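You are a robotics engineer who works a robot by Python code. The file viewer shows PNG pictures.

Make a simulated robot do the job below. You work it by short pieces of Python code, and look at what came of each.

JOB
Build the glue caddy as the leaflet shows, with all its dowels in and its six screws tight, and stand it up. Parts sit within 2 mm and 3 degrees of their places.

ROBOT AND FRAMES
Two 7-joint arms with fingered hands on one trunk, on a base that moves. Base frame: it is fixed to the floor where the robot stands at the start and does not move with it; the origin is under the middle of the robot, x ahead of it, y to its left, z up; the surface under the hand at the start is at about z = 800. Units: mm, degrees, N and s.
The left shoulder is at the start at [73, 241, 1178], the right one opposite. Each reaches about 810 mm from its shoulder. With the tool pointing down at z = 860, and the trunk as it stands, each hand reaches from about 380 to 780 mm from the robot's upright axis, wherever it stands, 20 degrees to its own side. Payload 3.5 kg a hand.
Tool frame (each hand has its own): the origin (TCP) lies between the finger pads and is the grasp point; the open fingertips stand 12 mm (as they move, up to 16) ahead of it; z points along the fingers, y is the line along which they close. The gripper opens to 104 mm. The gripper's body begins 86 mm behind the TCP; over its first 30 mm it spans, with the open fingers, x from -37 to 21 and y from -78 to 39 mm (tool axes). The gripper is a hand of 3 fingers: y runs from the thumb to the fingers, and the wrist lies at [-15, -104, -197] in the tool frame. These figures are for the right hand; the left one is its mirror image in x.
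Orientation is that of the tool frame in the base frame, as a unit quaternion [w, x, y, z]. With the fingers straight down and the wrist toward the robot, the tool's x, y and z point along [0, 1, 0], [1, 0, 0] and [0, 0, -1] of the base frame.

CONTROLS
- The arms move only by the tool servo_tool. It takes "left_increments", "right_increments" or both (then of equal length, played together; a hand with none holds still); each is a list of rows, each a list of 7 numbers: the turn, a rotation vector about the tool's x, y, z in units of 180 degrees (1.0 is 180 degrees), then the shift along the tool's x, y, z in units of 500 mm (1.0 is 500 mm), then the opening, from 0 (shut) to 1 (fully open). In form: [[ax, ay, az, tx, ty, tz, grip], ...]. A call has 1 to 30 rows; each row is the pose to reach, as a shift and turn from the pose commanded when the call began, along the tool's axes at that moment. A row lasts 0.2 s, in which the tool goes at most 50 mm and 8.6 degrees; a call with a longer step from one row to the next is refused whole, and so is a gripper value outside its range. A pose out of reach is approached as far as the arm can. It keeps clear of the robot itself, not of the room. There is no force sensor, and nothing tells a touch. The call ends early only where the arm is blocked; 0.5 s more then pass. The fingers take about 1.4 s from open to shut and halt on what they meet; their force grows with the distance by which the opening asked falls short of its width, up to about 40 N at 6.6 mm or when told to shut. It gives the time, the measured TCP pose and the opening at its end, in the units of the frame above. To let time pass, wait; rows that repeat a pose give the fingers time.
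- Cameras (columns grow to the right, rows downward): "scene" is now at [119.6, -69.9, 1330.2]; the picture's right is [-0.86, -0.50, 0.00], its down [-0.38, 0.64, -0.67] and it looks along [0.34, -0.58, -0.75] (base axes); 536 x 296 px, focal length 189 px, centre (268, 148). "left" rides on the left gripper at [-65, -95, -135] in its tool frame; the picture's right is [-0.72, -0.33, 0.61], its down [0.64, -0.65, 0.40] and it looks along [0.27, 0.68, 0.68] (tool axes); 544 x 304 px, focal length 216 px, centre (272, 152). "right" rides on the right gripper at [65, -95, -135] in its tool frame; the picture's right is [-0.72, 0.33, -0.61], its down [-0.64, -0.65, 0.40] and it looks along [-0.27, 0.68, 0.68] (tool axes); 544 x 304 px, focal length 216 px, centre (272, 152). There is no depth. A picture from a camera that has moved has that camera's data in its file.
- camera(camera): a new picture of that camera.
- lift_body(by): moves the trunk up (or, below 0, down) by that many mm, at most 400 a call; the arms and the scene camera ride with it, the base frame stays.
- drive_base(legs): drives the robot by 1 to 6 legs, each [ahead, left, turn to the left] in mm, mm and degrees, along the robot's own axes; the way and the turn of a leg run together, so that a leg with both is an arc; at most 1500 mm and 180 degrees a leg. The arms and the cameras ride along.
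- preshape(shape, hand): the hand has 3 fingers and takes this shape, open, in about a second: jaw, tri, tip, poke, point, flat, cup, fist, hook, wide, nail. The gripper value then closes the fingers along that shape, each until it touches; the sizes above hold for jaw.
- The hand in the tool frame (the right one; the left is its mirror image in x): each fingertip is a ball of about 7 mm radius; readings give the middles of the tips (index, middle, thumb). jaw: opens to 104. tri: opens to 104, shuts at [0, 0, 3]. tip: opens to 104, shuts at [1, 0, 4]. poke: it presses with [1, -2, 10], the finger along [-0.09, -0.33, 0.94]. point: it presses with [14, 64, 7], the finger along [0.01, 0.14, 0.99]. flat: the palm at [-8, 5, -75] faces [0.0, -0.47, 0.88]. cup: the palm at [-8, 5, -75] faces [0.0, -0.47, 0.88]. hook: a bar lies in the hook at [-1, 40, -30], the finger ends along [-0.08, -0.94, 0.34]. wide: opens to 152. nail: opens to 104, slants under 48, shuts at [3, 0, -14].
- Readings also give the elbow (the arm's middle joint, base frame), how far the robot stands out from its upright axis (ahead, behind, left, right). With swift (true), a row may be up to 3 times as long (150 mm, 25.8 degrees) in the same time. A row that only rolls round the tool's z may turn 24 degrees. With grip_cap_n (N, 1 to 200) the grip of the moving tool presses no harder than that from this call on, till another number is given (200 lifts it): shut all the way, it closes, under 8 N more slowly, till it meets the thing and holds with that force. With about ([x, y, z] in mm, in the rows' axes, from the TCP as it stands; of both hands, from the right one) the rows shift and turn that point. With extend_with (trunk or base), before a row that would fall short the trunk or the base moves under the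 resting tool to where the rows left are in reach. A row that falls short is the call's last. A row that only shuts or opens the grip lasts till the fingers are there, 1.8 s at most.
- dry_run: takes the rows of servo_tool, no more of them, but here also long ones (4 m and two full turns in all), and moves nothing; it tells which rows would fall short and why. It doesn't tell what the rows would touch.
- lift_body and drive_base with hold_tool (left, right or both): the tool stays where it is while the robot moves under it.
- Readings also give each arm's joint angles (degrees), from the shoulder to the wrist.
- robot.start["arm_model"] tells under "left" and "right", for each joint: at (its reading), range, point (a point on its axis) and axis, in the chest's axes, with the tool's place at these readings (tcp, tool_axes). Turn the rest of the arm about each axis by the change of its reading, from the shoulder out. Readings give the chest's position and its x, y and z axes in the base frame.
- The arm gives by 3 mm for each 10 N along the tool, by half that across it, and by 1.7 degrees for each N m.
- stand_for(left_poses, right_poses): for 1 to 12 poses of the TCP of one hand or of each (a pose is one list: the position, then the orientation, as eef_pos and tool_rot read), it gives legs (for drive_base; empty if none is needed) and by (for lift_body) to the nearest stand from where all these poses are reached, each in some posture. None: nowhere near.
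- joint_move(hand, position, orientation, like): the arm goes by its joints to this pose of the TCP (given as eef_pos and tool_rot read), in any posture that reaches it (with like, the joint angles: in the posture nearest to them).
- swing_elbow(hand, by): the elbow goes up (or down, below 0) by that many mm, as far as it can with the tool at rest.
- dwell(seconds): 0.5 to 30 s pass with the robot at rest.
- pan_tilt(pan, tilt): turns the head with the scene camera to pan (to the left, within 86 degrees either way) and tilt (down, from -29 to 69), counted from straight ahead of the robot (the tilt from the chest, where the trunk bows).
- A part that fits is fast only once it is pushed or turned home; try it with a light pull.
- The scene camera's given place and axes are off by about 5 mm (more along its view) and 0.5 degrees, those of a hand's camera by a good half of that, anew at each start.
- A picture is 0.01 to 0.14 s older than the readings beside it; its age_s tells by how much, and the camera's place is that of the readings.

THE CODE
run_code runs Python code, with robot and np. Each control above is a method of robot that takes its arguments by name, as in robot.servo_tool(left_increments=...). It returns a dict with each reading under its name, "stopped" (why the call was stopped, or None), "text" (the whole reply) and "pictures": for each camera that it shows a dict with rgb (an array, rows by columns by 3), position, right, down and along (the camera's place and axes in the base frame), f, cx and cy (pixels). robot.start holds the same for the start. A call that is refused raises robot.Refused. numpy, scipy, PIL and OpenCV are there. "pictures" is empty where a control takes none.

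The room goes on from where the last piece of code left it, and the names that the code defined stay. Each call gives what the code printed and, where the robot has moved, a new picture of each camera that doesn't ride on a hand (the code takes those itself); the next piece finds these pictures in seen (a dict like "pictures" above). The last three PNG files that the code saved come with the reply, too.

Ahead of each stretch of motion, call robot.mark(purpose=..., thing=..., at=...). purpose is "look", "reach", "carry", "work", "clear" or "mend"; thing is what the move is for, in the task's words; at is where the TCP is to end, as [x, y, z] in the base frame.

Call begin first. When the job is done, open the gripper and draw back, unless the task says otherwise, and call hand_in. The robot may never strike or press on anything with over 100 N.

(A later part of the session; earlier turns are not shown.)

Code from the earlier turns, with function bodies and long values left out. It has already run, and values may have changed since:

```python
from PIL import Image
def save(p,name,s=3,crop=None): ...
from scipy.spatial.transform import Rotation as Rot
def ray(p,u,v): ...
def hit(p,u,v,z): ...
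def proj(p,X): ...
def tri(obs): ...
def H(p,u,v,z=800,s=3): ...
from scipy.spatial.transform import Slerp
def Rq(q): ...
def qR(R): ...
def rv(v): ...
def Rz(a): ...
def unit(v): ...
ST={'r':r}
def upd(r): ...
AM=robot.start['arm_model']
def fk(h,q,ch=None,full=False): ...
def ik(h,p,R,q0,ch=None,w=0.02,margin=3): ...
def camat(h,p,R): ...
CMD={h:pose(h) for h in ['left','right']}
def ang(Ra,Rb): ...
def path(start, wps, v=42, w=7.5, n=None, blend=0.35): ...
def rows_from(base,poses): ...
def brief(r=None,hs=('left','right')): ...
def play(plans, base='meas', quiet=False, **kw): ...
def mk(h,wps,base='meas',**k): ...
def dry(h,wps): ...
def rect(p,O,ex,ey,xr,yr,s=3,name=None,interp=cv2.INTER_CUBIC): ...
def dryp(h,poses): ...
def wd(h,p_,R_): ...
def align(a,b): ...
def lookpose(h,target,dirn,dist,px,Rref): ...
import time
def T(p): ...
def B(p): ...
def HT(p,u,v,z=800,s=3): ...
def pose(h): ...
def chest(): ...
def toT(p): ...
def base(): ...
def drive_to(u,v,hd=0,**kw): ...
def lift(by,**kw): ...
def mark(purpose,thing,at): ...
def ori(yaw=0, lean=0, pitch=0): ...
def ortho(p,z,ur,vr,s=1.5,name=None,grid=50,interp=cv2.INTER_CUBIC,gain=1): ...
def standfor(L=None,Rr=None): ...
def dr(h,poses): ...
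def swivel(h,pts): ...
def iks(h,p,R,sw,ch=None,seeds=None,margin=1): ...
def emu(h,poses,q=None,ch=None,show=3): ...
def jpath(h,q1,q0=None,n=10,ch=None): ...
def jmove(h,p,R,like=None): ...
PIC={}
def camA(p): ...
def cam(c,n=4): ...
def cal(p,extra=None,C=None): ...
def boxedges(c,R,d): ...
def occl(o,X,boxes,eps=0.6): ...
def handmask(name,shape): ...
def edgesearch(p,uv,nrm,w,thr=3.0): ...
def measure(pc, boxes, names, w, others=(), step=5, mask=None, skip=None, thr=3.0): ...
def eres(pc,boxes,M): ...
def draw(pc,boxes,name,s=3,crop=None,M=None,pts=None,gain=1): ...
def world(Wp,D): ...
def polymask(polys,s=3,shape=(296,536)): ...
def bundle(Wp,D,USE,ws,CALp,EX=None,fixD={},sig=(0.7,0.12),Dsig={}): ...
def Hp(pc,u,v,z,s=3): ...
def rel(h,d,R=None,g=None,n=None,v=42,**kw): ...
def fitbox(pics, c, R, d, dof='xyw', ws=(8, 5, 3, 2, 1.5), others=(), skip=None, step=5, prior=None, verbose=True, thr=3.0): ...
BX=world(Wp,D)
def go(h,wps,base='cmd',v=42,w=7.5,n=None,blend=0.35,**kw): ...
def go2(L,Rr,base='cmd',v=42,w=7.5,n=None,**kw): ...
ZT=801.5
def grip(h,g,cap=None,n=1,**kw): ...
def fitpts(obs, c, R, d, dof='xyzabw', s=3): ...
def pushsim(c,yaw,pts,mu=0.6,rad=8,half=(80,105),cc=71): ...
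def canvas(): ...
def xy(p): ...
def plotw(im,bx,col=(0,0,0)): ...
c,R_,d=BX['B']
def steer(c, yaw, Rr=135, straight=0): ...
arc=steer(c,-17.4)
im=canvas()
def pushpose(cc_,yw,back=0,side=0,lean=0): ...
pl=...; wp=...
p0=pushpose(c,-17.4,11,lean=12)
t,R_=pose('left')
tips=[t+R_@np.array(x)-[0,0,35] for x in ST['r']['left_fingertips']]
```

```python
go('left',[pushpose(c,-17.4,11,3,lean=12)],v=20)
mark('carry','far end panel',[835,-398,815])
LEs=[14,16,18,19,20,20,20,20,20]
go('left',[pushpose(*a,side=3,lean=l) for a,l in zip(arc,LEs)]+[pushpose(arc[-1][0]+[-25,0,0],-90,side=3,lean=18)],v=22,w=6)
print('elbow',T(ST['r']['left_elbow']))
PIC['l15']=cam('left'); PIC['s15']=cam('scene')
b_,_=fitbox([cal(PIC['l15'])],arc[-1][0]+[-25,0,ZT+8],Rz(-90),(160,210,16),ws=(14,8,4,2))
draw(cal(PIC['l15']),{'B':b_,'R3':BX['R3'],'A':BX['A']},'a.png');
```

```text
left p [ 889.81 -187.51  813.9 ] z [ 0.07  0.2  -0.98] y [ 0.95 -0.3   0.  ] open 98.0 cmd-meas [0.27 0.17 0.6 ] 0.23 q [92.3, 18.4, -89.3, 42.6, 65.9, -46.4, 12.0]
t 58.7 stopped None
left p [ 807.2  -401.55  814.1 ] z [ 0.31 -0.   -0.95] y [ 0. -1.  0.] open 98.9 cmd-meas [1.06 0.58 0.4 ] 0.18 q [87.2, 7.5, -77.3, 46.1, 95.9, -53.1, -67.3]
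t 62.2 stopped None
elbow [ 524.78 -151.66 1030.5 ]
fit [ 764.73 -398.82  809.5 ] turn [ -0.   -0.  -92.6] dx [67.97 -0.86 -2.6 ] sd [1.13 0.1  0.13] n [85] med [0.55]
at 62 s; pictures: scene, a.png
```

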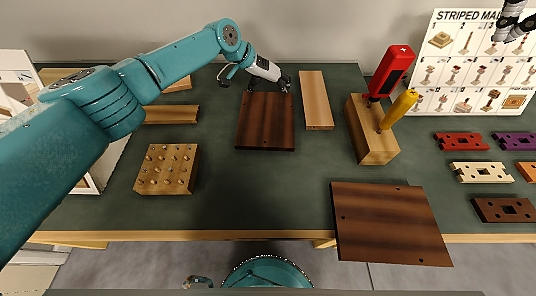

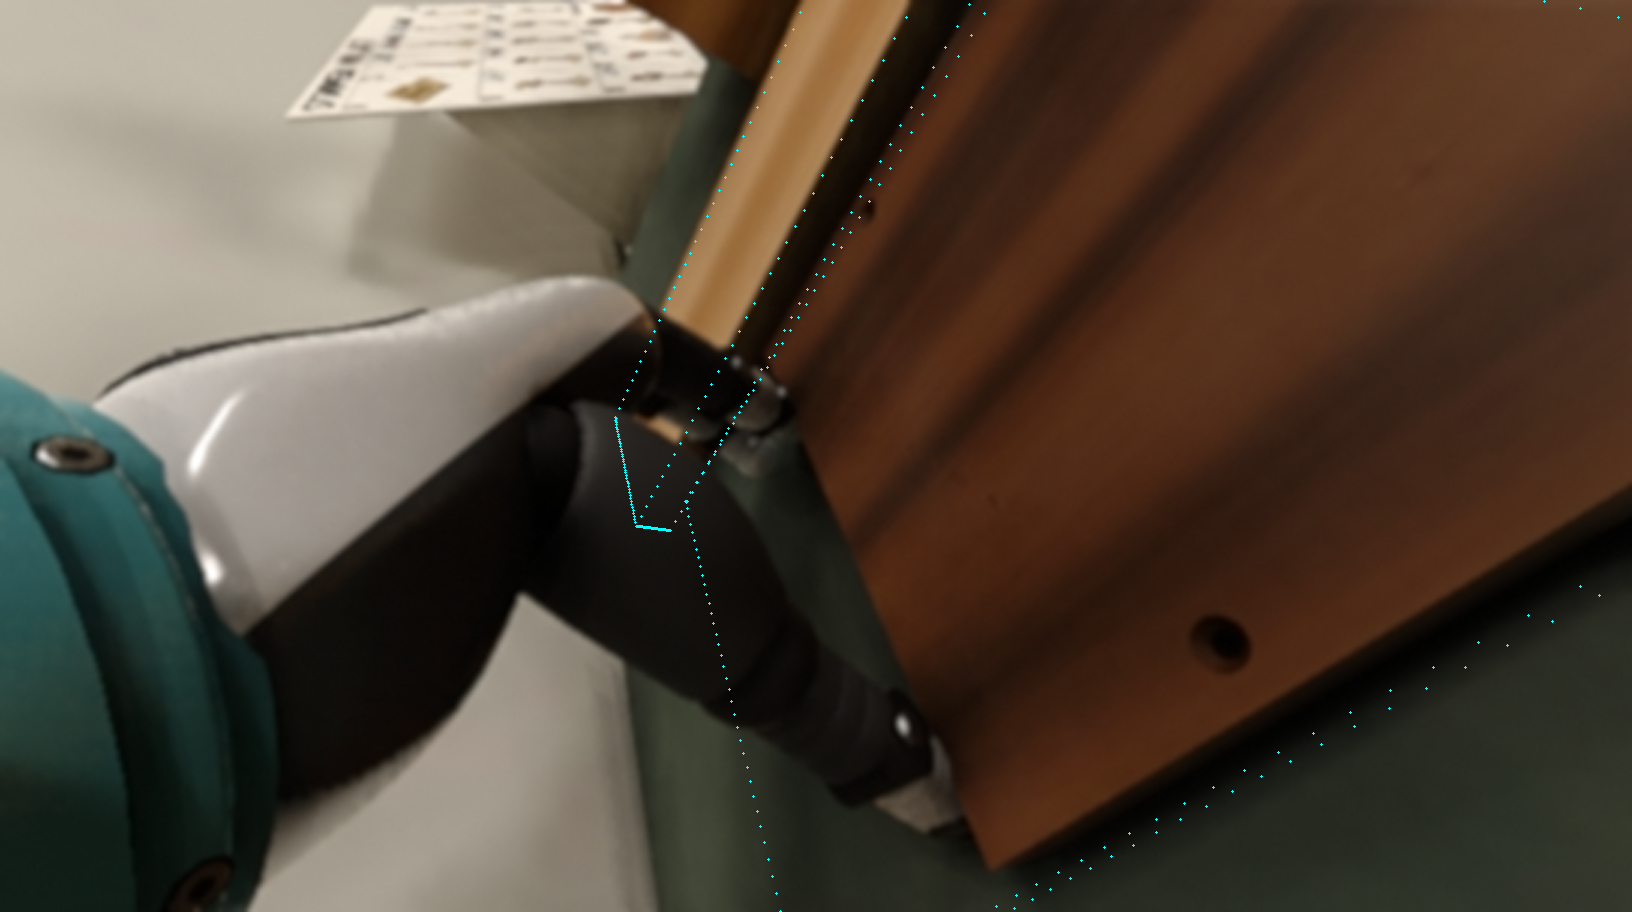

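```python
PIC['s15']['mask']=polymask([[(0,300),(650,40),(900,230),(880,285),(640,290),(330,430),(0,800)]])
BX['B'],_=fitbox([cal(PIC['s15'])],np.array([697,-398,ZT+8]),Rz(-90),(160,210,16),ws=(4,3,2,1.5))
def chest_at(u,v,z,hd=0):
    x=np.interp(z,[1035.7,1107.5,1184.6,1300,1660],[107,78,50,22,0]); pt=np.interp(z,[1035.7,1107.5,1184.6,1300,1660],[17.6,12.6,8.5,4.5,0])
    return np.array([u,v,z])+Rz(hd)@[x,0,0],Rz(hd)@rv([0,pt,0])
def best(h,p,R,ch,sws=(0,20,40,60,80,100)):
    lo,hi=np.array(AM[h]['range']).T; out=[]
    for sw in sws:
        for q in iks(h,p,R,sw,ch): out.append((round(np.minimum(q-lo,hi-q).min()),sw,q.round(0)))
    return sorted(out,key=lambda x:-x[0])
PV=np.array([349,-415,ZT])
def flippose(a,r0=130):
    Rr=rv([-a,0,0]); return PV+Rr@[0,-r0,8],Rr@rv([180,0,0])@ori(0,0,90)
print(flippose(0),flippose(90))
t0=time.time()
for ub,vb,z in [(-120,-300,1185),(-200,-300,1110)]:
    ch=chest_at(ub,vb,z)
    for a in (0,90,175): print(ub,vb,z,a,best('right',*flippose(a),ch,(10,40,70))[:4])
print(time.time()-t0)
```

```text
fit [ 692.44 -397.77  809.5 ] turn [ -0.    -0.   -91.95] dx [-4.56  0.23 -1.95] sd [0.66 0.67 0.54] n [47] med [0.17]
(array([ 349. , -545. ,  809.5]), array([[ 0.,  0.,  1.],
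       [-1., -0.,  0.],
       [ 0., -1.,  0.]])) (array([ 349. , -407. ,  931.5]), array([[ 0.,  0.,  1.],
       [-0., -1.,  0.],
       [ 1., -0.,  0.]]))
-120 -300 1185 0 [(23, 40, array([  -2.,   33.,  -28.,  121.,  -15.,  -54., -130.])), (23, 70, array([  21.,   52.,  -61.,  121.,  -18.,  -62., -100.])), (8, 10, array([ -11.,    9.,   -8.,  121.,   -7.,  -49., -164.])), (2, 70, array([ 21.,  52., -61., 121., 162.,  62.,  80.]))]
-120 -300 1185 90 [(20, 10, array([ 15.,   4., -56., 102.,  97.,  95., -13.])), (5, 10, array([ 15.,   4., -56., 102., -83., -95., 167.]))]
-120 -300 1185 175 [(9, 40, array([ 30., -14., -86.,  23.,  80., 102., -34.])), (9, 40, array([  30.,  -14.,  -86.,   23., -100., -102.,  146.])), (7, 10, array([ 25., -16., -58.,  23.,  51.,  97., -31.])), (7, 10, array([  25.,  -16.,  -58.,   23., -129.,  -97.,  149.]))]
-200 -300 1110 0 [(19, 40, array([  15.,   33.,  -26.,  125.,   -1.,  -68., -138.])), (19, 70, array([  39.,   53.,  -58.,  125.,   -1.,  -68., -108.])), (4, 10, array([   8.,    9.,   -8.,  125.,   -2.,  -67., -168.]))]
-200 -300 1110 90 [(21, 10, array([ 26.,  -2., -48., 106., 100.,  89., -26.])), (18, 10, array([ 26.,  -2., -48., 106., -80., -89., 154.])), (2, 40, array([  46.,   10.,  -69.,  106.,  -61., -113.,  162.])), (2, 40, array([ 46.,  10., -69., 106., 119., 113., -18.]))]
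-200 -300 1110 175 [(21, 40, array([  39.,   -2.,  -78.,   55., -104.,  -89.,  129.])), (21, 40, array([ 39.,  -2., -78.,  55.,  76.,  89., -51.])), (16, 10, array([  27.,   -7.,  -52.,   55., -132.,  -76.,  135.])), (16, 10, array([ 27.,  -7., -52.,  55.,  48.,  76., -45.]))]
5.467050075531006
at 62 s; pictures: none, as the robot has not moved
```

```python
def chain(h,poses,ch,sws=(10,35,60,85)):
    # dynamic programming over postures along a list of poses: best smallest margin with small joint steps
    lo,hi=np.array(AM[h]['range']).T; layers=[]
    for p_,R_ in poses:
        L=[]
        for sw in sws:
            for q in iks(h,p_,R_,sw,ch,seeds=[[40,30,-30,90,30,-50,50],[40,30,-30,90,-90,50,100],[30,20,-50,90,100,50,-50]]):
                alt=q.copy(); alt[5]*=-1; alt[4]+=180*(-1 if q[4]>0 else 1); alt[6]+=180*(-1 if q[6]>0 else 1)
                for z in (q,alt):
                    m=np.minimum(z-lo,hi-z).min()
                    if m>0 and not any(np.abs(z-o[1]).max()<3 for o in L): L.append((m,z,sw))
        layers.append(L)
    cur=[(m,[(sw,q)]) for m,q,sw in layers[0]]
    for L in layers[1:]:
        nx=[]
        for m,q,sw in L:
            c_=[(min(m,mm),pp+[(sw,q)]) for mm,pp in cur if np.abs(pp[-1][1]-q).max()<75]
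            if c_: nx.append(max(c_,key=lambda x:x[0]-0.001*np.abs(x[1][-1][1]-x[1][-2][1]).sum()))
        cur=nx
    return sorted(cur,key=lambda x:-x[0])
PV=np.array([356,-415,ZT])
def flippose(a,mode,r0=140,lim=20):
    Rr=rv([-a,0,0]); ah=np.clip(a,lim,180-lim)
    return PV+Rr@[0,-r0,8],rv([-ah+(180 if mode=='A' else 0),0,0])@ori(0,0,90)
t0=time.time()
for mode in 'AB':
  for ub,vb,z in [(-150,-400,1150),(-150,-250,1150)]:
    ch=chest_at(ub,vb,z); o=chain('right',[flippose(a,mode) for a in (0,45,90,135,174)],ch)
    print(mode,ub,vb,z,'none' if not o else round(o[0][0]))
    if o:
        for sw,q in o[0][1]: print('   ',sw,q.round(0))
print(time.time()-t0)
```

```text
A -150 -400 1150 none
A -150 -250 1150 1
    35 [ -1.  29. -17. 122. 163.  61.  26.]
    10 [  5.  11. -21. 131. 140.  78.  -6.]
    10 [ 16.   6. -46. 113. 100.  86. -22.]
    10 [ 19.   0. -55.  83.  71.  84. -33.]
    10 [ 22.  -6. -54.  50.  56.  88. -29.]
B -150 -400 1150 15
    35 [ 10.  21. -39.  78.  35.  62. -44.]
    10 [ -2.  11. -18. 110. -13.  22. -30.]
    35 [ 26.  25. -53. 124. -24. -34. -41.]
    35 [ 42.   4. -70. 108. -16. -70. -77.]
    35 [ 43.  -8. -78.  83. -21. -74. -86.]
B -150 -250 1150 14
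    60 [  5.  31. -24.  74.  29.  66. -22.]
    60 [ -4.  41. -15. 107.  25.  35. -42.]
    35 [   1.   29.  -13.  130.   47.  -22. -108.]
    10 [  12.    9.  -33.  128.   -1.  -60. -119.]
    10 [  15.    6.  -47.  110.  -24.  -63. -118.]
25.695632457733154
at 62 s; pictures: none, as the robot has not moved
```

```python
mark('carry','far end panel',[523,-401,815])
drive_to(-128,-400.7)
PIC['s16']=cam('scene'); brief()
t=pose('left')[0]
ortho(cal(PIC['s16']),ZT+16,(280,700),(-800,-100),2.2,'a.png');
```

```text
base T (array([-135.16, -404.03,    0.  ]), 0.10000000000000142) stopped None
left p [ 541.2  -399.31  815.2 ] z [ 0.31 -0.   -0.95] y [-0. -1.  0.] open 89.6 cmd-meas [0. 0. 0.] 0.0 q [87.3, 7.4, -77.2, 45.8, 96.1, -53.3, -67.6]
right p [ 306.52 -709.81 1113.3 ] z [ 0.01 -0.   -1.  ] y [0.96 0.26 0.01] open 0.0 cmd-meas [0. 0. 0.] 0.0 q [93.9, 67.0, -32.0, 121.1, 90.0, -104.7, 34.3]
t 72.0 stopped None
at 72 s; pictures: scene, a.png
```

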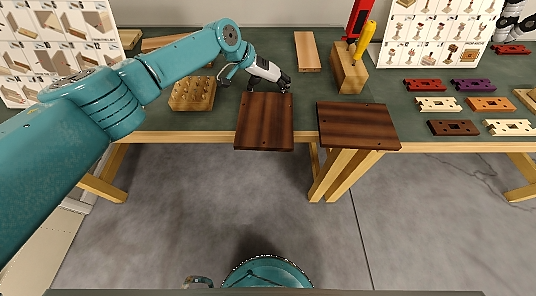

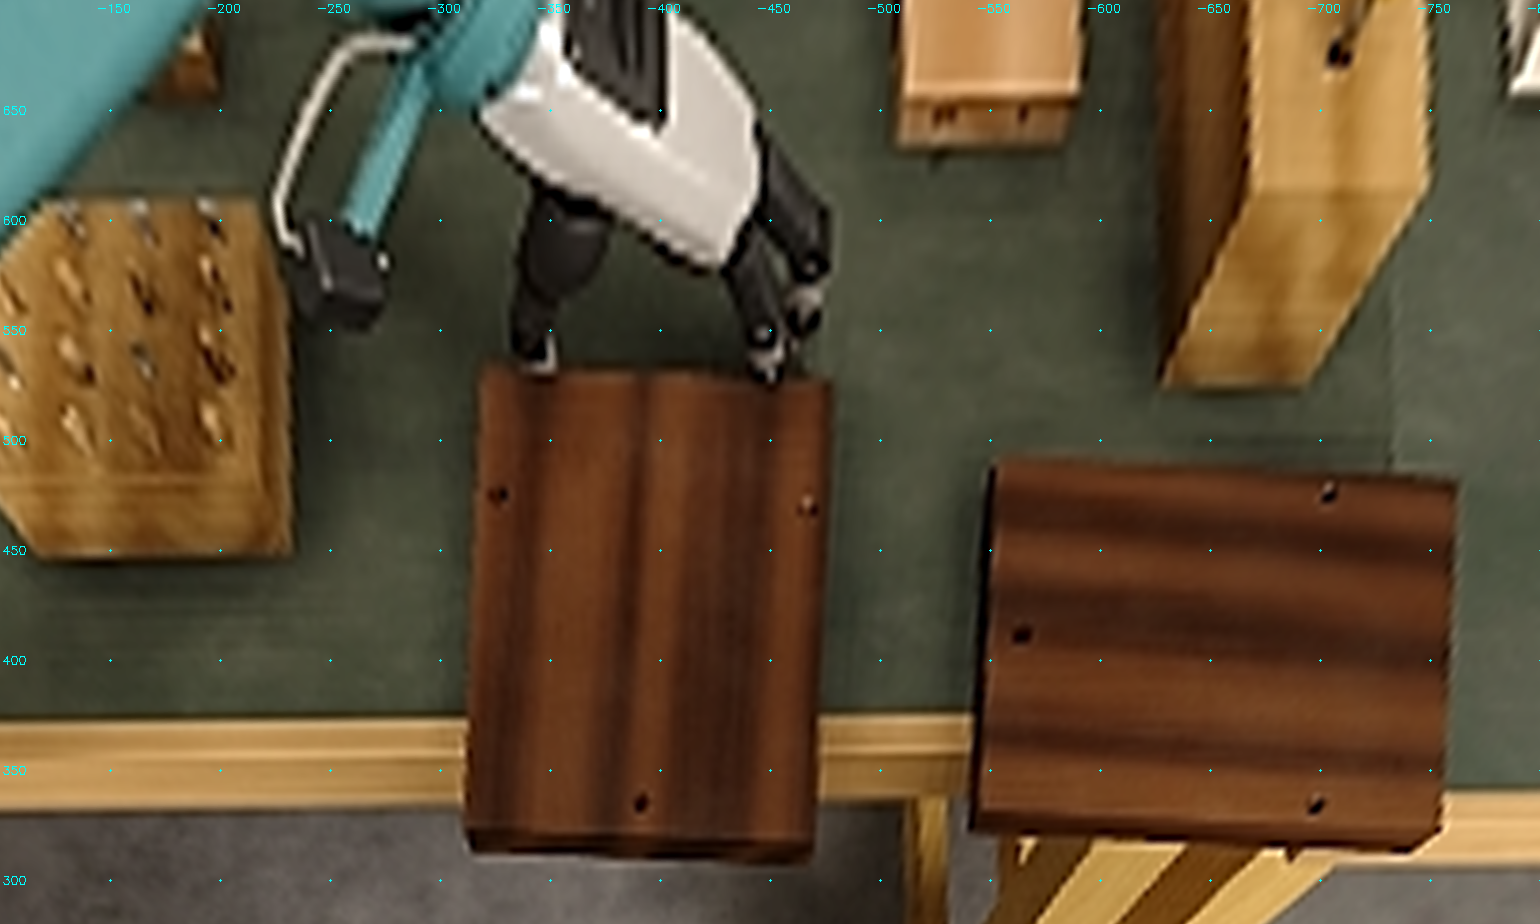

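```python
rel('left',[-16,0,0],g=0.88,v=12)
mark('reach','far end panel',[410,-297,814.5])
t=CMD['left'][0]
go('left',[(t+[8,0,28],None,1.0),([470,-335,860],ori(-40,8)),([411,-296,845],ori(-2,0)),([411,-296,814.5],)],v=35)
print('elbow',T(ST['r']['left_elbow']))
mark('carry','far end panel',[411,-405,814.5])
go('left',[([411,-405,814.5],ori(0))],v=16)
mark('clear','far end panel',[400,-170,1000])
go('left',[([411,-392,850],),([400,-250,960],ori(-25,0,5),0.5),([380,-150,1020],ori(-45,0,10),0.0)])
PIC['s17']=cam('scene'); PIC['l17']=cam('left')
ortho(cal(PIC['s17']),ZT+16,(280,700),(-800,-100),2.2,'a.png');
```

```text
left p [ 526.27 -399.63  815.8 ] z [ 0.31 -0.   -0.95] y [ 0. -1.  0.] open 92.3 cmd-meas [-1.07  0.32 -0.6 ] 0.13 q [86.7, 11.3, -78.5, 54.8, 93.4, -51.9, -61.4]
t 75.2 stopped None
left p [ 410.87 -296.68  815.  ] z [-0.    0.01 -1.  ] y [ 1.   -0.03 -0.  ] open 101.9 cmd-meas [ 0.13  0.68 -0.5 ] 0.37 q [84.7, 34.2, -86.6, 111.4, 37.7, -80.5, 78.3]
t 78.8 stopped None
elbow [ 216.25  -13.22 1024.4 ]
left p [ 412.2  -404.35  813.3 ] z [-0.01 -0.   -1.  ] y [ 1.    0.   -0.01] open 93.7 cmd-meas [-1.2  -0.65  1.2 ] 0.34 q [84.4, 13.9, -86.5, 98.1, 35.9, -87.3, 83.8]
t 80.9 stopped None
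left p [ 379.51 -152.29 1018.8 ] z [ 0.13 -0.12 -0.98] y [ 0.7  -0.69  0.17] open 10.0 cmd-meas [0.49 2.29 1.2 ] 0.29 q [94.7, 71.3, -62.6, 114.9, 97.0, -62.2, -1.0]
t 83.5 stopped None
at 84 s; pictures: scene, a.png
```

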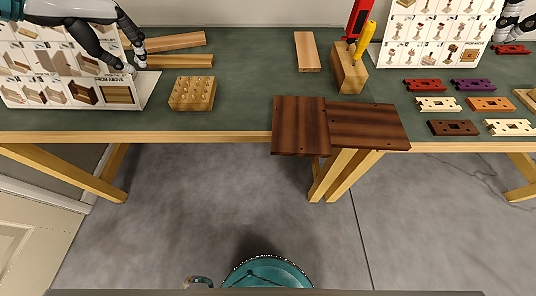

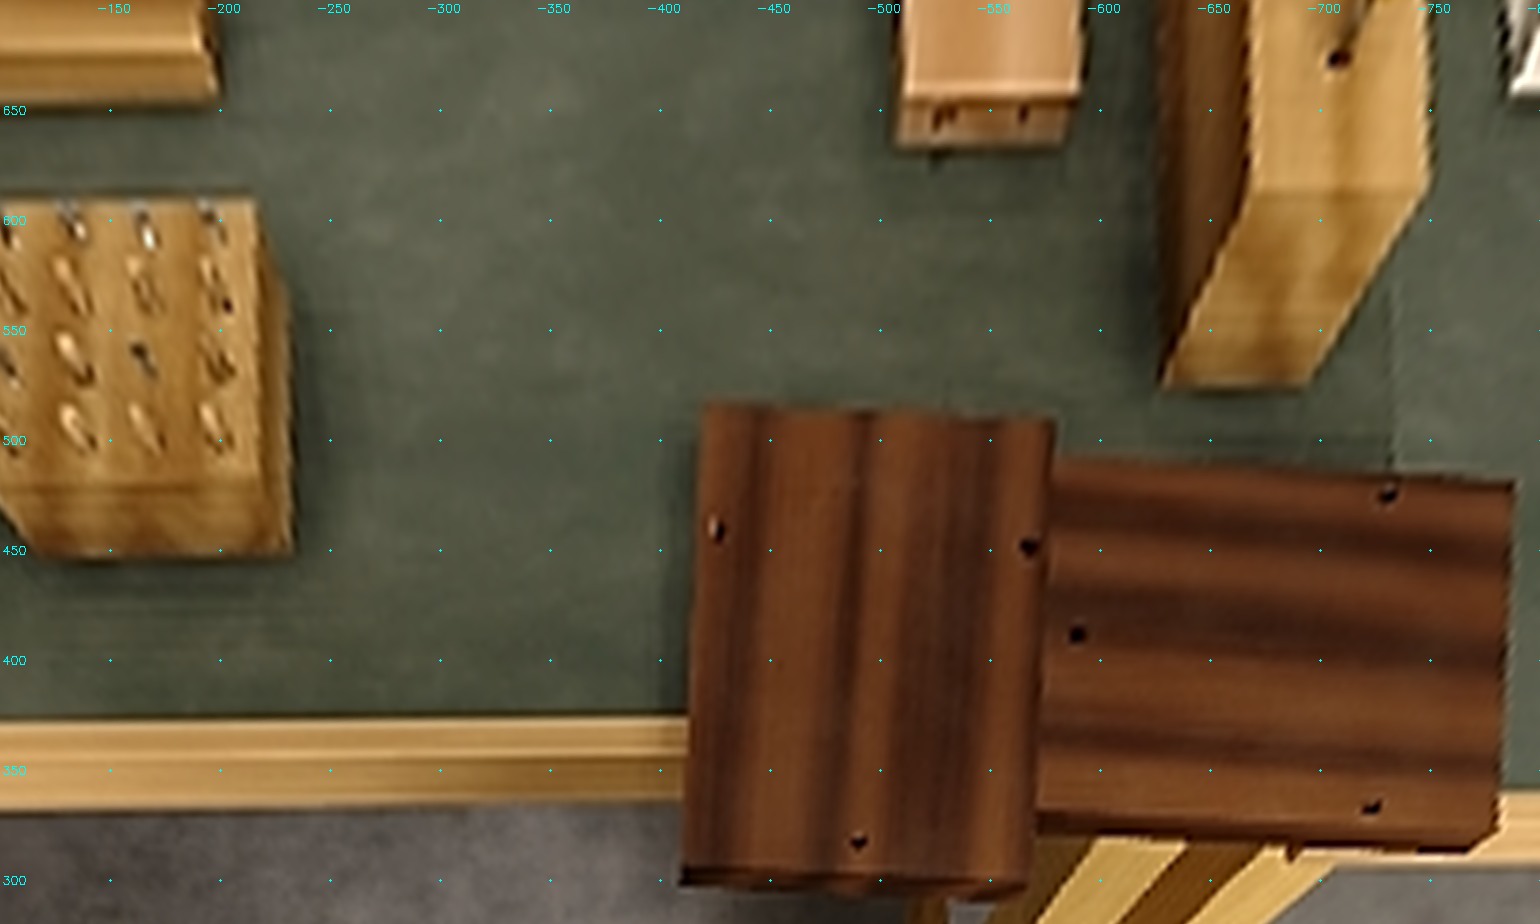

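```python
BX['B'],_=fitbox([cal(PIC['s17']),cal(PIC['l17'])],np.array([408,-494,ZT+8]),Rz(-92.8),(160,210,16),ws=(3,2,1.5))
BX['A'],_=fitbox([cal(PIC['s17'])],np.array([406,-680,ZT+8]),Rz(-3),(160,210,16),ws=(3,2,1.5))
c,R_,d=BX['B']; ax=R_[:,1]; lft=-R_[:,0]; print(ax,lft)
PV=c+lft*80+ax*(-105+48); PV[2]=ZT; hd=np.degrees(np.arctan2(ax[1],ax[0])); print(PV,hd)
def flippose(a,r0=136,lim=20,back=0):
    # the panel rolls over its lower left edge, then over the other corner of that edge
    if a<=90: loc=rv([-a,0,0])@[-back,-r0,8]
    else: loc=np.array([0,16,0])+rv([-a,0,0])@[-back,-r0,-8]
    ah=lim+(180-2*lim)*a/180
    return PV+Rz(hd)@loc,Rz(hd)@rv([-ah,0,0])@ori(0,0,90)
for a in (0,45,90,90.1,135,180): print(a,flippose(a)[0],flippose(a)[1][:,1])
pre=flippose(0,back=110)
for sw in (20,35,50): print(sw,[q.round(0) for q in iks('right',*pre,sw,seeds=[[10,21,-39,78,35,62,-44]])])
q1=iks('right',*pre,35,seeds=[[10,21,-39,78,35,62,-44]])[0]
jpath('right',q1)
Q=emu('right',[pre]+[flippose(a) for a in range(0,181,6)],q=q1)
```

```text
fit [ 407.93 -493.31  809.5 ] turn [ -0.    -0.   -92.54] dx [-0.07  0.69  0.26] sd [0.35 0.31 0.25] n [58, 106] med [0.25, 0.33]
fit [ 406.6  -679.37  809.5 ] turn [ 0.    0.   -2.78] dx [0.6  0.63 0.22] sd [0.54 0.56 0.41] n [69] med [0.17]
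[ 1.   -0.04  0.  ] [ 0.04  1.   -0.  ]
[ 354.53 -410.85  801.5 ] -2.54392734871874
0 [ 348.5  -546.72  809.5 ] [0.02 0.34 0.94]
45 [ 350.52 -501.27  903.32] [0.04 0.82 0.57]
90 [ 354.89 -402.86  937.5 ] [0.04 1.   0.  ]
90.1 [ 354.9  -402.62  937.51] [ 0.04  1.   -0.  ]
135 [ 359.26 -304.45  903.32] [ 0.04  0.82 -0.57]
180 [ 361.28 -259.    809.5 ] [ 0.02  0.34 -0.94]
20 [array([ -5.,  33., -52., 105.,  43.,  71., -69.])]
35 [array([  7.,  39., -69., 105.,  54.,  80., -77.])]
50 [array([ 22.,  41., -88., 105.,  63.,  90., -83.])]
0.0 tcp [ 307. -711. 1112.] z [ 0.01 -0.   -1.  ] wrist [ 209. -752. 1309.] elbow [ 101. -915. 1108.]
0.1 tcp [ 358. -661. 1073.] z [ 0.09  0.09 -0.99] wrist [ 257. -741. 1256.] elbow [ 113. -907. 1083.]
0.2 tcp [ 398. -613. 1031.] z [ 0.19  0.2  -0.96] wrist [ 293. -728. 1192.] elbow [ 120. -899. 1053.]
0.3 tcp [ 425. -571.  989.] z [ 0.3   0.31 -0.9 ] wrist [ 314. -713. 1122.] elbow [ 121. -890. 1022.]
0.4 tcp [ 438. -536.  948.] z [ 0.42  0.42 -0.81] wrist [ 319. -697. 1047.] elbow [ 116. -880.  990.]
0.5 tcp [ 438. -509.  910.] z [ 0.55  0.49 -0.68] wrist [ 308. -680.  972.] elbow [ 103. -870.  958.]
0.6 tcp [ 425. -492.  878.] z [ 0.68  0.51 -0.52] wrist [ 280. -661.  901.] elbow [  84. -860.  928.]
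0.7 tcp [ 397. -487.  852.] z [ 0.8   0.47 -0.36] wrist [ 237. -642.  837.] elbow [  59. -848.  901.]
0.8 tcp [ 357. -494.  832.] z [ 0.91  0.37 -0.2 ] wrist [ 181. -623.  783.] elbow [  28. -837.  879.]
0.9 tcp [ 304. -513.  818.] z [ 0.98  0.19 -0.08] wrist [ 114. -603.  742.] elbow [  -8. -824.  862.]
1.0 tcp [ 239. -542.  810.] z [ 1.   -0.04  0.  ] wrist [  39. -583.  716.] elbow [ -48. -812.  853.]
0 [ 239. -542.  810.] [  7.  39. -69. 105.  54.  80. -77.] err 0.0 elbow [ -48. -812.  853.] sw 35
3 [ 349. -542.  838.] [ 19.  40. -62. 105.  64.  63. -81.] err 0.0 elbow [   8. -816.  859.] sw 57
6 [ 349. -525.  876.] [  19.   43.  -59.  118.   73.   49. -102.] err 0.0 elbow [   8. -833.  871.] sw 56
9 [ 351. -496.  908.] [  21.   43.  -57.  128.   93.   37. -133.] err 0.0 elbow [  17. -829.  870.] sw 51
12 [ 352. -459.  929.] [  33.   40.  -65.  133.  122.   41. -170.] err 0.0 elbow [  63. -817.  876.] sw 52
15 [ 354. -417.  938.] [  77.   34. -104.  135.  140.   71. -171.] err 0.0 elbow [ 202. -787.  981.] sw 82
18 [ 356. -374.  936.] [  97.   18. -117.  131.  160.   83. -171.] err 0.0 elbow [ 258. -709. 1060.] sw 99
19 [ 357. -360.  933.] [  99.   13. -119.  129.  163.   84. -171.] err 5.3 elbow [ 264. -688. 1074.] sw 103
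20 [ 357. -347.  929.] [ 101.   10. -121.  127.  163.   84. -171.] err 15.4 elbow [ 266. -671. 1078.] sw 105
21 [ 358. -334.  923.] [ 101.    7. -124.  124.  163.   84. -171.] err 25.3 elbow [ 268. -656. 1081.] sw 108
22 [ 359. -321.  916.] [ 102.    4. -126.  121.  163.   83. -171.] err 34.9 elbow [ 268. -643. 1084.] sw 111
23 [ 359. -310.  908.] [ 102.    2. -128.  119.  163.   82. -171.] err 44.4 elbow [ 268. -630. 1085.] sw 113
24 [ 359. -299.  898.] [ 103.   -1. -130.  116.  163.   80. -171.] err 53.6 elbow [ 267. -618. 1086.] sw 116
25 [ 360. -290.  888.] [ 103.   -3. -132.  113.  163.   78. -171.] err 62.6 elbow [ 266. -607. 1086.] sw 119
26 [ 360. -281.  876.] [ 103.   -5. -135.  111.  163.   77. -171.] err 71.3 elbow [ 265. -597. 1086.] sw 121
27 [ 361. -274.  864.] [ 103.   -7. -137.  108.  163.   74. -171.] err 79.8 elbow [ 263. -588. 1086.] sw 124
28 [ 361. -268.  851.] [ 103.   -9. -139.  106.  163.   72. -171.] err 88.0 elbow [ 261. -579. 1086.] sw 127
29 [ 361. -264.  838.] [ 103.  -10. -142.  104.  163.   70. -171.] err 95.9 elbow [ 260. -571. 1085.] sw 130
30 [ 361. -261.  824.] [ 103.  -12. -144.  102.  163.   68. -171.] err 103.5 elbow [ 258. -564. 1085.] sw 134
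31 [ 361. -259.  810.] [ 103.  -13. -146.  100.  163.   64. -171.] err 110.9 elbow [ 256. -560. 1084.] sw 136
at 84 s; pictures: none, as the robot has not moved
```

```python
def emu2(h,poses,q,ch,pull=None):
    lo,hi=np.array(AM[h]['range']).T; worst=0;mm=999;Q=[]
    for x in poses:
        q,e=ik(h,x[0],x[1],q,ch,margin=1); worst=max(worst,e); mm=min(mm,np.minimum(q-lo,hi-q).min());Q.append(q)
    return round(worst,1),round(mm),Q
ps=[flippose(0,back=b) for b in (110,70,35)]+[flippose(a) for a in range(0,181,6)]
for ub,vb,z in [(-135,-402,1107),(-135,-300,1107),(-135,-200,1107),(-135,-300,1185),(-200,-280,1107)]:
    ch=chest_at(ub,vb,z)
    for sw in (5,20,40):
        s_=iks('right',*ps[0],sw,ch,seeds=[[0,21,-39,98,25,62,-44]])
        if not s_: print(ub,vb,z,sw,'none'); continue
        w_,m_,Q=emu2('right',ps,s_[0],ch); print(ub,vb,z,sw,w_,m_,Q[0].round(0),Q[18].round(0),Q[-1].round(0))
```

```text
-135 -402 1107 5 0.0 1 [-15.  24. -36. 105.  29.  62. -57.] [  6.  -1. -34. 134.   1. -39. -95.] [  24.  -22.  -58.   86.  -42.  -72. -108.]
-135 -402 1107 20 0.0 1 [ -6.  33. -50. 105.  42.  69. -68.] [  -1.  -13.  -28.  134.   13.  -41. -118.] [  24.  -22.  -58.   86.  -42.  -72. -108.]
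-135 -402 1107 40 110.6 1 [ 11.  40. -73. 105.  57.  82. -79.] [  85.   29. -110.  134.  147.   76. -171.] [ 104.  -13. -146.  100.  163.   64. -171.]
-135 -300 1107 5 77.3 1 [-23. -14.  20. 106. -31.  66.  13.] [  -1.   -3.   -9.  142. -143.   47.   57.] [ -10.  -22.  -20.  112. -163.   32.  -15.]
-135 -300 1107 20 0.0 2 [-26.  -2.  10. 106. -17.  61.   0.] [ 27.  47. -49. 142. -24. -38. -28.] [ 54.   7. -85. 109. -12. -91. -79.]
-135 -300 1107 40 0.0 2 [-27.  13.  -3. 106.   4.  59. -19.] [ 18.  39. -38. 142. -13. -34. -46.] [ 45.   6. -77. 109. -18. -88. -89.]
-135 -200 1107 5 52.5 1 [ -3. -20.  55. 100. -49.  82.  41.] [   4.  -12.   21.  141. -117.   70.   41.] [ -11.  -22.   -9.  124. -163.   46.  -15.]
-135 -200 1107 20 52.5 1 [-12. -12.  42. 100. -38.  74.  33.] [  -1.    5.   13.  141. -117.   53.   50.] [ -11.  -22.   -9.  124. -163.   46.  -15.]
-135 -200 1107 40 7.3 1 [-20.  -0.  28. 100. -21.  66.  18.] [  9.  69. -28. 141. -42. -22.   5.] [ 46.  26. -76. 124. -13. -85. -86.]
-135 -300 1185 5 0.0 17 [-16.  -6.  16.  81. -24.  74.   1.] [ 19.  43. -51. 125. -45. -25. -11.] [ 47.   7. -88.  92. -16. -76. -73.]
-135 -300 1185 20 0.0 18 [-18.   3.   4.  81. -10.  71.  -9.] [ 13.  38. -42. 125. -35. -20. -25.] [ 42.   6. -82.  92. -20. -74. -79.]
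-135 -300 1185 40 0.0 18 [-17.  15. -11.  81.  10.  71. -23.] [  7.  32. -34. 125. -16. -17. -50.] [ 32.   4. -71.  92. -26. -70. -89.]
-200 -280 1107 5 0.0 13 [-13.  -7.  18. 100. -29.  58.  12.] [ 46.  52. -59. 130. -26. -33. -11.] [ 72.  11. -96. 102.   3. -81. -67.]
-200 -280 1107 20 0.0 13 [-15.   4.   8. 100. -12.  54.  -2.] [ 38.  49. -50. 130. -19. -30. -23.] [ 66.  11. -89. 102.  -1. -81. -73.]
-200 -280 1107 40 0.0 13 [-15.  19.  -6. 100.  12.  54. -21.] [ 28.  42. -38. 130.  -4. -28. -44.] [ 56.  10. -78. 102.  -7. -80. -84.]
at 84 s; pictures: none, as the robot has not moved
```

```python
mark('reach','far end panel',flippose(0)[0])
lift(78); drive_to(-135,-300)
brief()
for bk,up in[(110,70),(140,30)]:
    pre=flippose(0,back=bk); pre=(pre[0]+[0,0,up],pre[1])
    q1=iks('right',*pre,30,seeds=[[-18,8,0,81,0,71,-15]])[0]; print(q1)
    jpath('right',q1)
```

```text
chest [ -82.21 -402.21 1188.2 ] pitch 8.1 [-281.0, 473.0] stopped None
base T (array([-137.69, -300.38,    0.  ]), 0.10000000000000142) stopped None
left p [ 380.55  -47.87 1097.6 ] z [ 0.12 -0.12 -0.98] y [ 0.7  -0.69  0.17] open 0.0 cmd-meas [0. 0. 0.] 0.0 q [70.9, 59.7, -36.6, 108.5, 88.2, -75.0, -3.4]
right p [ 305.59 -606.39 1190.3 ] z [ 0.01 -0.   -1.  ] y [0.96 0.26 0.01] open 0.0 cmd-meas [0. 0. 0.] 0.0 q [85.0, 60.4, -27.7, 116.6, 83.5, -108.1, 31.0]
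t 86.7 stopped None
[-25.86   9.48  -0.36 100.8   -0.88  58.54 -14.19]
0.0 tcp [ 306. -607. 1190.] z [ 0. -0. -1.] wrist [ 208. -648. 1387.] elbow [ 100. -794. 1174.]
0.1 tcp [ 369. -563. 1166.] z [ 0.15  0.15 -0.98] wrist [ 249. -641. 1337.] elbow [ 114. -780. 1135.]
0.2 tcp [ 421. -529. 1141.] z [ 0.3   0.28 -0.91] wrist [ 279. -634. 1279.] elbow [ 117. -764. 1091.]
0.3 tcp [ 460. -509. 1114.] z [ 0.44  0.38 -0.81] wrist [ 299. -628. 1214.] elbow [ 109. -746. 1046.]
0.4 tcp [ 485. -502. 1083.] z [ 0.59  0.42 -0.69] wrist [ 305. -622. 1143.] elbow [  88. -727. 1001.]
0.5 tcp [ 492. -508. 1047.] z [ 0.72  0.4  -0.56] wrist [ 297. -616. 1071.] elbow [  55. -706.  962.]
0.6 tcp [ 479. -521. 1008.] z [ 0.84  0.33 -0.44] wrist [ 274. -610.  999.] elbow [  13. -684.  931.]
0.7 tcp [ 446. -536.  967.] z [ 0.92  0.22 -0.32] wrist [ 236. -604.  932.] elbow [ -38. -662.  910.]
0.8 tcp [ 392. -547.  930.] z [ 0.97  0.11 -0.21] wrist [ 183. -598.  871.] elbow [ -93. -638.  901.]
0.9 tcp [ 322. -549.  900.] z [ 0.99  0.01 -0.1 ] wrist [ 116. -591.  822.] elbow [-150. -614.  905.]
1.0 tcp [ 239. -542.  880.] z [ 1.   -0.04  0.  ] wrist [  39. -583.  786.] elbow [-205. -589.  923.]
[-26.18   3.7    4.02  91.21  -8.22  68.98  -9.61]
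0.0 tcp [ 306. -607. 1190.] z [ 0. -0. -1.] wrist [ 208. -648. 1387.] elbow [ 100. -794. 1174.]
0.1 tcp [ 376. -562. 1171.] z [ 0.17  0.17 -0.97] wrist [ 252. -643. 1338.] elbow [ 116. -778. 1134.]
0.2 tcp [ 435. -531. 1150.] z [ 0.33  0.32 -0.89] wrist [ 286. -638. 1279.] elbow [ 121. -760. 1089.]
0.3 tcp [ 480. -517. 1125.] z [ 0.49  0.41 -0.77] wrist [ 309. -634. 1211.] elbow [ 113. -740. 1041.]
0.4 tcp [ 507. -519. 1091.] z [ 0.64  0.43 -0.64] wrist [ 317. -630. 1135.] elbow [  91. -718.  995.]
0.5 tcp [ 513. -532. 1048.] z [ 0.78  0.38 -0.5 ] wrist [ 310. -625. 1056.] elbow [  58. -694.  955.]
0.6 tcp [ 495. -550.  999.] z [ 0.88  0.28 -0.38] wrist [ 284. -619.  977.] elbow [  14. -669.  923.]
0.7 tcp [ 453. -564.  949.] z [ 0.95  0.16 -0.27] wrist [ 240. -613.  902.] elbow [ -39. -643.  902.]
0.8 tcp [ 388. -569.  902.] z [ 0.98  0.05 -0.17] wrist [ 178. -605.  835.] elbow [ -95. -616.  895.]
0.9 tcp [ 306. -561.  864.] z [ 1.   -0.02 -0.08] wrist [ 100. -594.  782.] elbow [-153. -589.  901.]
1.0 tcp [ 209. -541.  839.] z [ 1.   -0.04  0.  ] wrist [   9. -582.  746.] elbow [-208. -561.  921.]
at 87 s; pictures: scene
```

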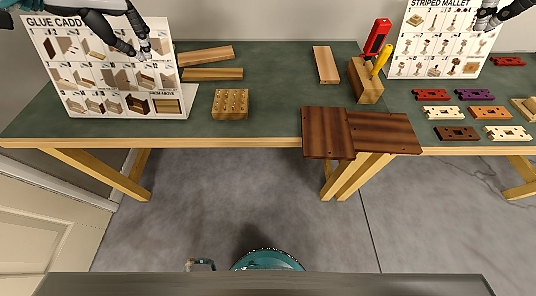

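```python
pre=flippose(0,back=110); pre=(pre[0]+[0,0,70],pre[1])
q1=iks('right',*pre,35,seeds=[[-18,8,0,81,0,71,-15]])[0]
jmove('right',*pre,q1)
fl=[flippose(a)+(0.3,) for a in range(0,181,8)]+[flippose(180)+(0.3,)]
dryp('right',[flippose(0,back=90)+(0.5,),flippose(0,back=45)+(0.5,)]+fl+[flippose(180,back=45)+(0.5,),flippose(180,back=90)+(0.5,)])
go('right',[flippose(0,back=85)+(0.55,)],v=25)
PIC['r18']=cam('right'); PIC['s18']=cam('scene')
draw(cal(PIC['r18']),{k:BX[k] for k in['B','A']},'a.png');
print(T(ST['r']['right_elbow']))
```

```text
Traceback (most recent call last):
  File "code50", line 4, in <module>
    jmove('right',*pre,q1)
    ~~~~~^^^^^^^^^^^^^^^^^
  File "code18", line 9, in jmove
    r=upd(robot.joint_move(**a)); CMD[h]=pose(h); brief(r,(h,)); return r
          ~~~~~~~~~~~~~~~~^^^^^
Refused: it found no way there; nothing moved
at 87 s; pictures: scene
```

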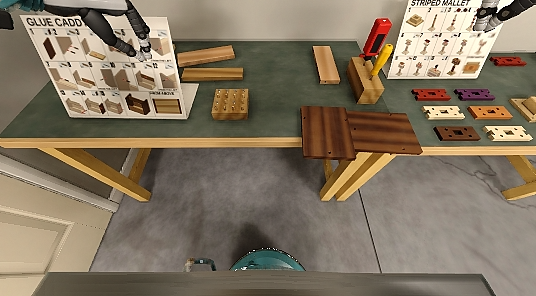

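```python
Rm=Slerp([0,1],Rot.from_matrix([pose('right')[1],pre[1]]))
way=[(np.array([420,-570,1060.]),Rm(0.25).as_matrix(),0.2),(np.array([400,-555,940.]),Rm(0.6).as_matrix(),0.4),(pre[0]+[20,0,0],Rm(0.95).as_matrix(),0.55),flippose(0,back=85)+(0.55,)]
fl=[flippose(a)+(0.3,) for a in range(0,181,12)]
pl=mk('right',way,'cmd')
print(dr('right',way+fl+[flippose(180,back=90)+(0.5,)])['text'])
Q=emu('right',pl)
w_,m_,Q2=emu2('right',[flippose(0,back=40)]+[flippose(a) for a in range(0,181,6)],Q[-1],None); print(w_,m_,Q2[0],Q2[15],Q2[-1])
```

```text
every row is in reach
right fingertips at the last pose, as now bent (base frame): [[159.0, -344.0, 804.0], [164.0, -331.0, 809.0], [159.0, -339.0, 810.0]]
0 [ 320. -602. 1174.] [  81.   61.  -28.  119.   80. -103.   31.] err 0.0 elbow [  95. -797. 1164.] sw 52
3 [ 395. -578. 1086.] [ 60.  62. -32. 125.  54. -76.  31.] err 0.0 elbow [  75. -798. 1110.] sw 63
6 [ 410. -563. 1002.] [ 30.  61. -30. 131.  10. -51.  45.] err 0.0 elbow [  20. -796. 1049.] sw 69
9 [ 374. -553.  932.] [ -7.  33. -10. 124. -46. -17.  55.] err 0.0 elbow [-103. -697.  931.] sw 42
12 [ 281. -544.  889.] [ -12.   45.  -35.  109. -123.  -58.  123.] err 0.0 elbow [-119. -740.  966.] sw 72
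15 [ 264. -543.  810.] [  -3.   33.  -43.   78. -139.  -80.  137.] err 0.0 elbow [ -92. -688.  924.] sw 71
60.8 1 [   3.6    31.23  -43.18   72.5  -138.04  -77.14  140.01] [  -2.43   24.14  -22.15  123.84 -148.84   10.88   81.11] [  -6.95  -22.    -15.36   93.23 -163.     20.79  -14.69]
at 87 s; pictures: scene
```

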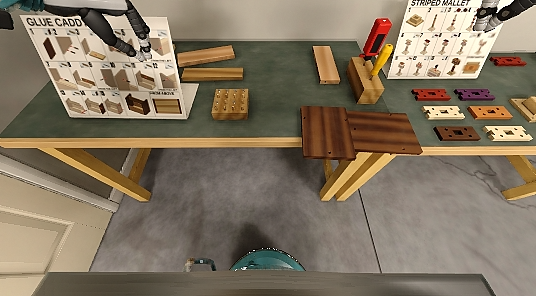

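```python
play({'right':pl},'cmd')
fl=[flippose(a)+(0.3,) for a in range(0,181,7)]+[flippose(180)+(0.3,)]
dryp('right',[flippose(0,back=45)+(0.5,)]+fl+[flippose(180,back=45)+(0.5,),flippose(180,back=90)+(0.5,)])
PIC['r18']=cam('right'); PIC['s18']=cam('scene')
draw(cal(PIC['r18']),{k:BX[k] for k in['B','A']},'a.png');
print(T(ST['r']['right_elbow']))
w_,m_,Q2=emu2('right',[flippose(0,back=40)]+[flippose(a) for a in range(0,181,6)],np.array(ST['r']['right_joint angles']),None); print(w_,m_,Q2[0],Q2[15],Q2[-1])
```

```text
right p [ 264.02 -545.41  808.8 ] z [ 1.   -0.04 -0.01] y [0.02 0.34 0.94] open 55.2 cmd-meas [-0.44  2.46  0.7 ] 0.37 q [-2.8, 33.7, -43.5, 77.7, -138.2, -79.9, 137.3]
t 90.9 stopped None
every row is in reach
right fingertips at the last pose, as now bent (base frame): [[165.0, -331.0, 774.0], [171.0, -316.0, 780.0], [156.0, -347.0, 843.0]]
[ -90.59 -688.82  927.3 ]
60.8 1 [   3.72   31.36  -43.44   72.51 -137.82  -77.23  139.88] [  -2.47   24.04  -22.07  123.83 -148.41   10.96   80.6 ] [  -6.94  -22.    -15.34   93.2  -163.     20.77  -14.72]
at 91 s; pictures: scene, a.png
```

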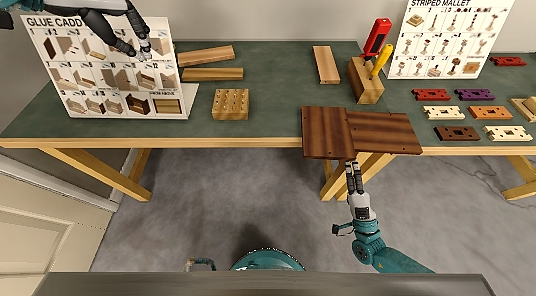

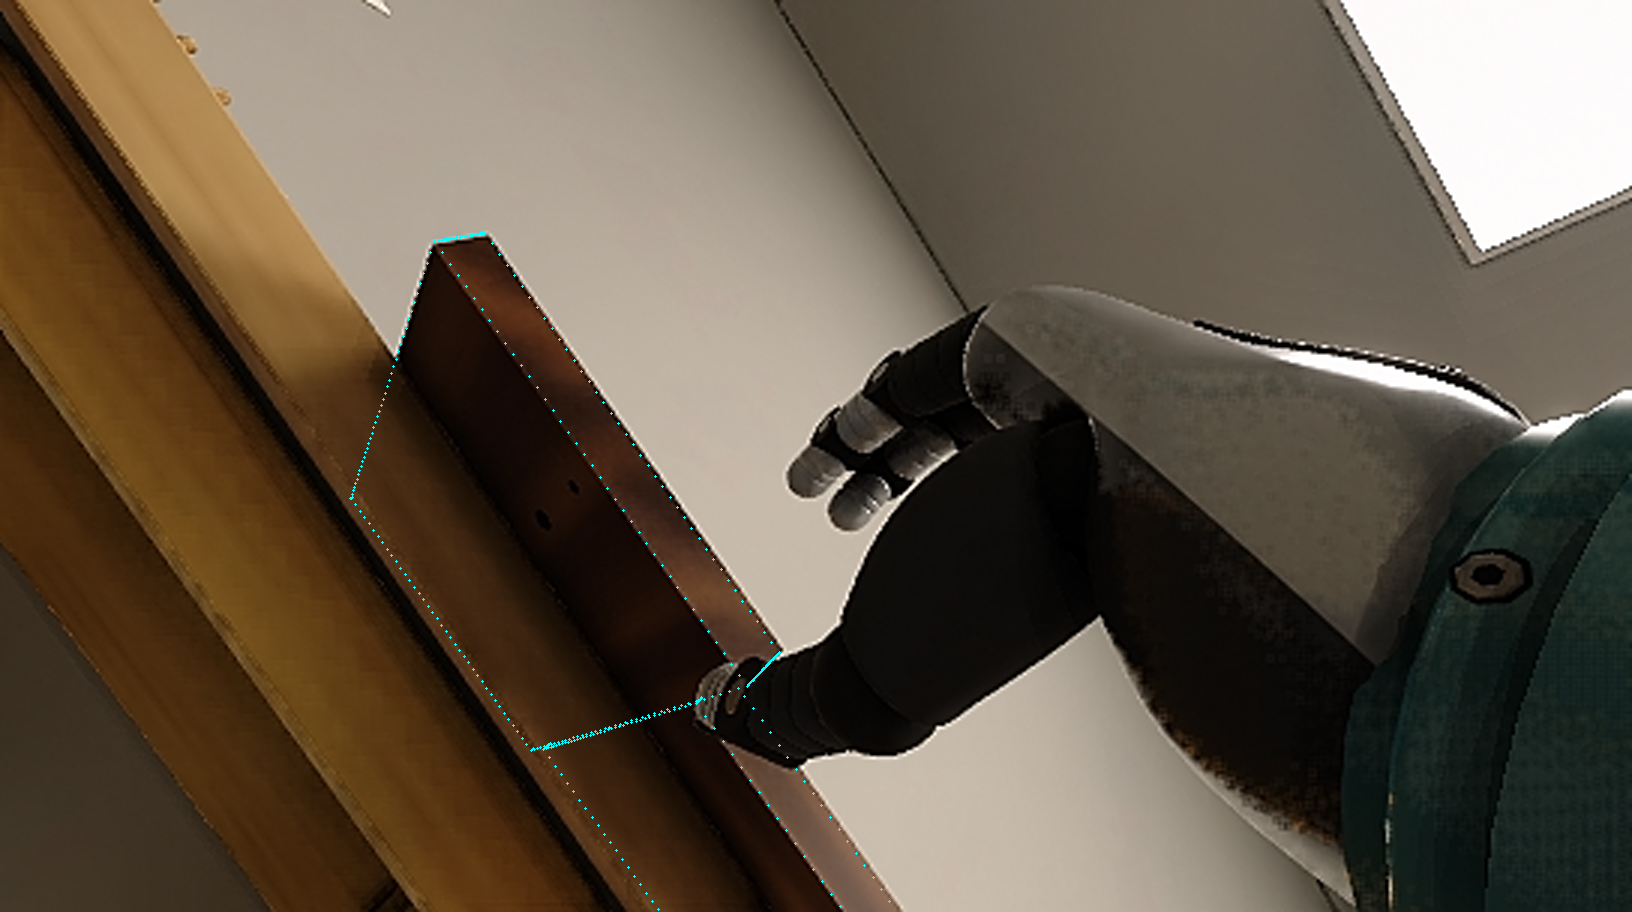

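```python
qn=np.array(ST['r']['right_joint angles'])
for sw in (71,85,100,115,130):
    s_=iks('right',*pose('right'),sw,seeds=[qn])
    if not s_: print(sw,'none'); continue
    w_,m_,Q2=emu2('right',[flippose(0,back=40)]+[flippose(a) for a in range(0,181,5)],s_[0],None)
    print(sw,fk('right',s_[0],full=True)[2][3].round(0),w_,m_,'min|j6|',np.abs(np.array(Q2)[:,5]).min().round(0),Q2[0].round(0),Q2[18].round(0),Q2[-1].round(0))
```

```text
71 [ -94. -688.  924.] 60.8 1 min|j6| 0.0 [   3.   31.  -42.   73. -139.  -77.  140.] [  -2.   24.  -22.  124. -151.   12.   82.] [  -7.  -22.  -15.   93. -163.   21.  -15.]
85 [ -63. -708.  934.] 0.0 18 min|j6| 17.0 [  10.   36.  -57.   73. -127.  -83.  135.] [ 19.  47. -54. 124. -60. -26.   9.] [ 51.   7. -93.  92. -14. -76. -68.]
100 [ -25. -720.  946.] 0.0 18 min|j6| 37.0 [  20.   39.  -76.   73. -115.  -91.  130.] [ 37.  52. -74. 124. -64. -37.  20.] [  59.    6. -103.   92.   -8.  -78.  -59.]
115 [  15. -722.  957.] 0.0 15 min|j6| 48.0 [  31.   40.  -96.   73. -103. -100.  127.] [ 56.  53. -97. 124. -65. -48.  28.] [  69.    2. -114.   92.   -0.  -79.  -48.]
130 [  54. -712.  966.] 0.0 6 min|j6| 61.0 [  42.   38. -115.   73.  -91. -109.  126.] [  75.   49. -120.  124.  -63.  -61.   36.] [  79.   -4. -127.   92.    9.  -78.  -34.]
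at 91 s; pictures: none, as the robot has not moved
```

```python
r_=upd(robot.swing_elbow(hand='right',by=24)); print(ST['r']['right_joint angles'],T(ST['r']['right_elbow']))
w_,m_,Q2=emu2('right',[flippose(0,back=40)]+[flippose(a) for a in range(0,181,5)],np.array(ST['r']['right_joint angles']),None); print(w_,m_)
if w_<1:
    go('right',[flippose(0)+(0.45,)],v=25)
    grip('right',0.0,cap=12)
    mark('carry','far end panel',flippose(180)[0])
    play({'right':[flippose(a)+(0.0,) for a in [2,5,9,14,20,26,32,38,44,50,55,58]]},'cmd')
    PIC['r19']=cam('right'); PIC['s19']=cam('scene')
    c,R_,d=BX['B']; Rr=Rz(hd)@rv([-58,0,0])@Rz(-hd)
    bb={'B':(PV+Rr@(c-PV),Rr@R_,d),'A':BX['A']}
    draw(cal(PIC['r19']),bb,'a.png'); draw(cal(PIC['s19']),bb,'b.png',7,(240,40,440,190));
```

```text
[14.3, 41.6, -74.6, 77.2, -118.0, -93.5, 127.2] [ -27.24 -719.24  942.7 ]
0.0 18
right p [ 347.17 -546.8   808.9 ] z [ 1.   -0.04  0.  ] y [0.01 0.34 0.94] open 47.2 cmd-meas [1.33 0.08 0.6 ] 0.25 q [23.2, 36.1, -72.4, 66.1, -115.5, -87.2, 134.7]
t 94.2 stopped None
right p [ 348.8 -548.2  809.8] z [ 1.   -0.04  0.  ] y [0.01 0.34 0.94] open 17.3 cmd-meas [-0.3   1.48 -0.3 ] 0.29 q [23.2, 36.1, -72.4, 66.2, -115.6, -87.2, 134.6]
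t 96.2 stopped None
tips [[5.5, 17.8, 4.0], [-10.9, 10.5, 4.5], [0.1, -18.7, 3.3]]
right p [ 350.55 -476.84  921.6 ] z [ 1.   -0.04 -0.  ] y [0.04 0.91 0.42] open 16.6 cmd-meas [ 1.08  0.76 -0.53] 0.23 q [25.4, 56.9, -67.1, 114.2, -101.8, -44.2, 72.5]
t 99.0 stopped None
at 99 s; pictures: scene, a.png, b.png
```

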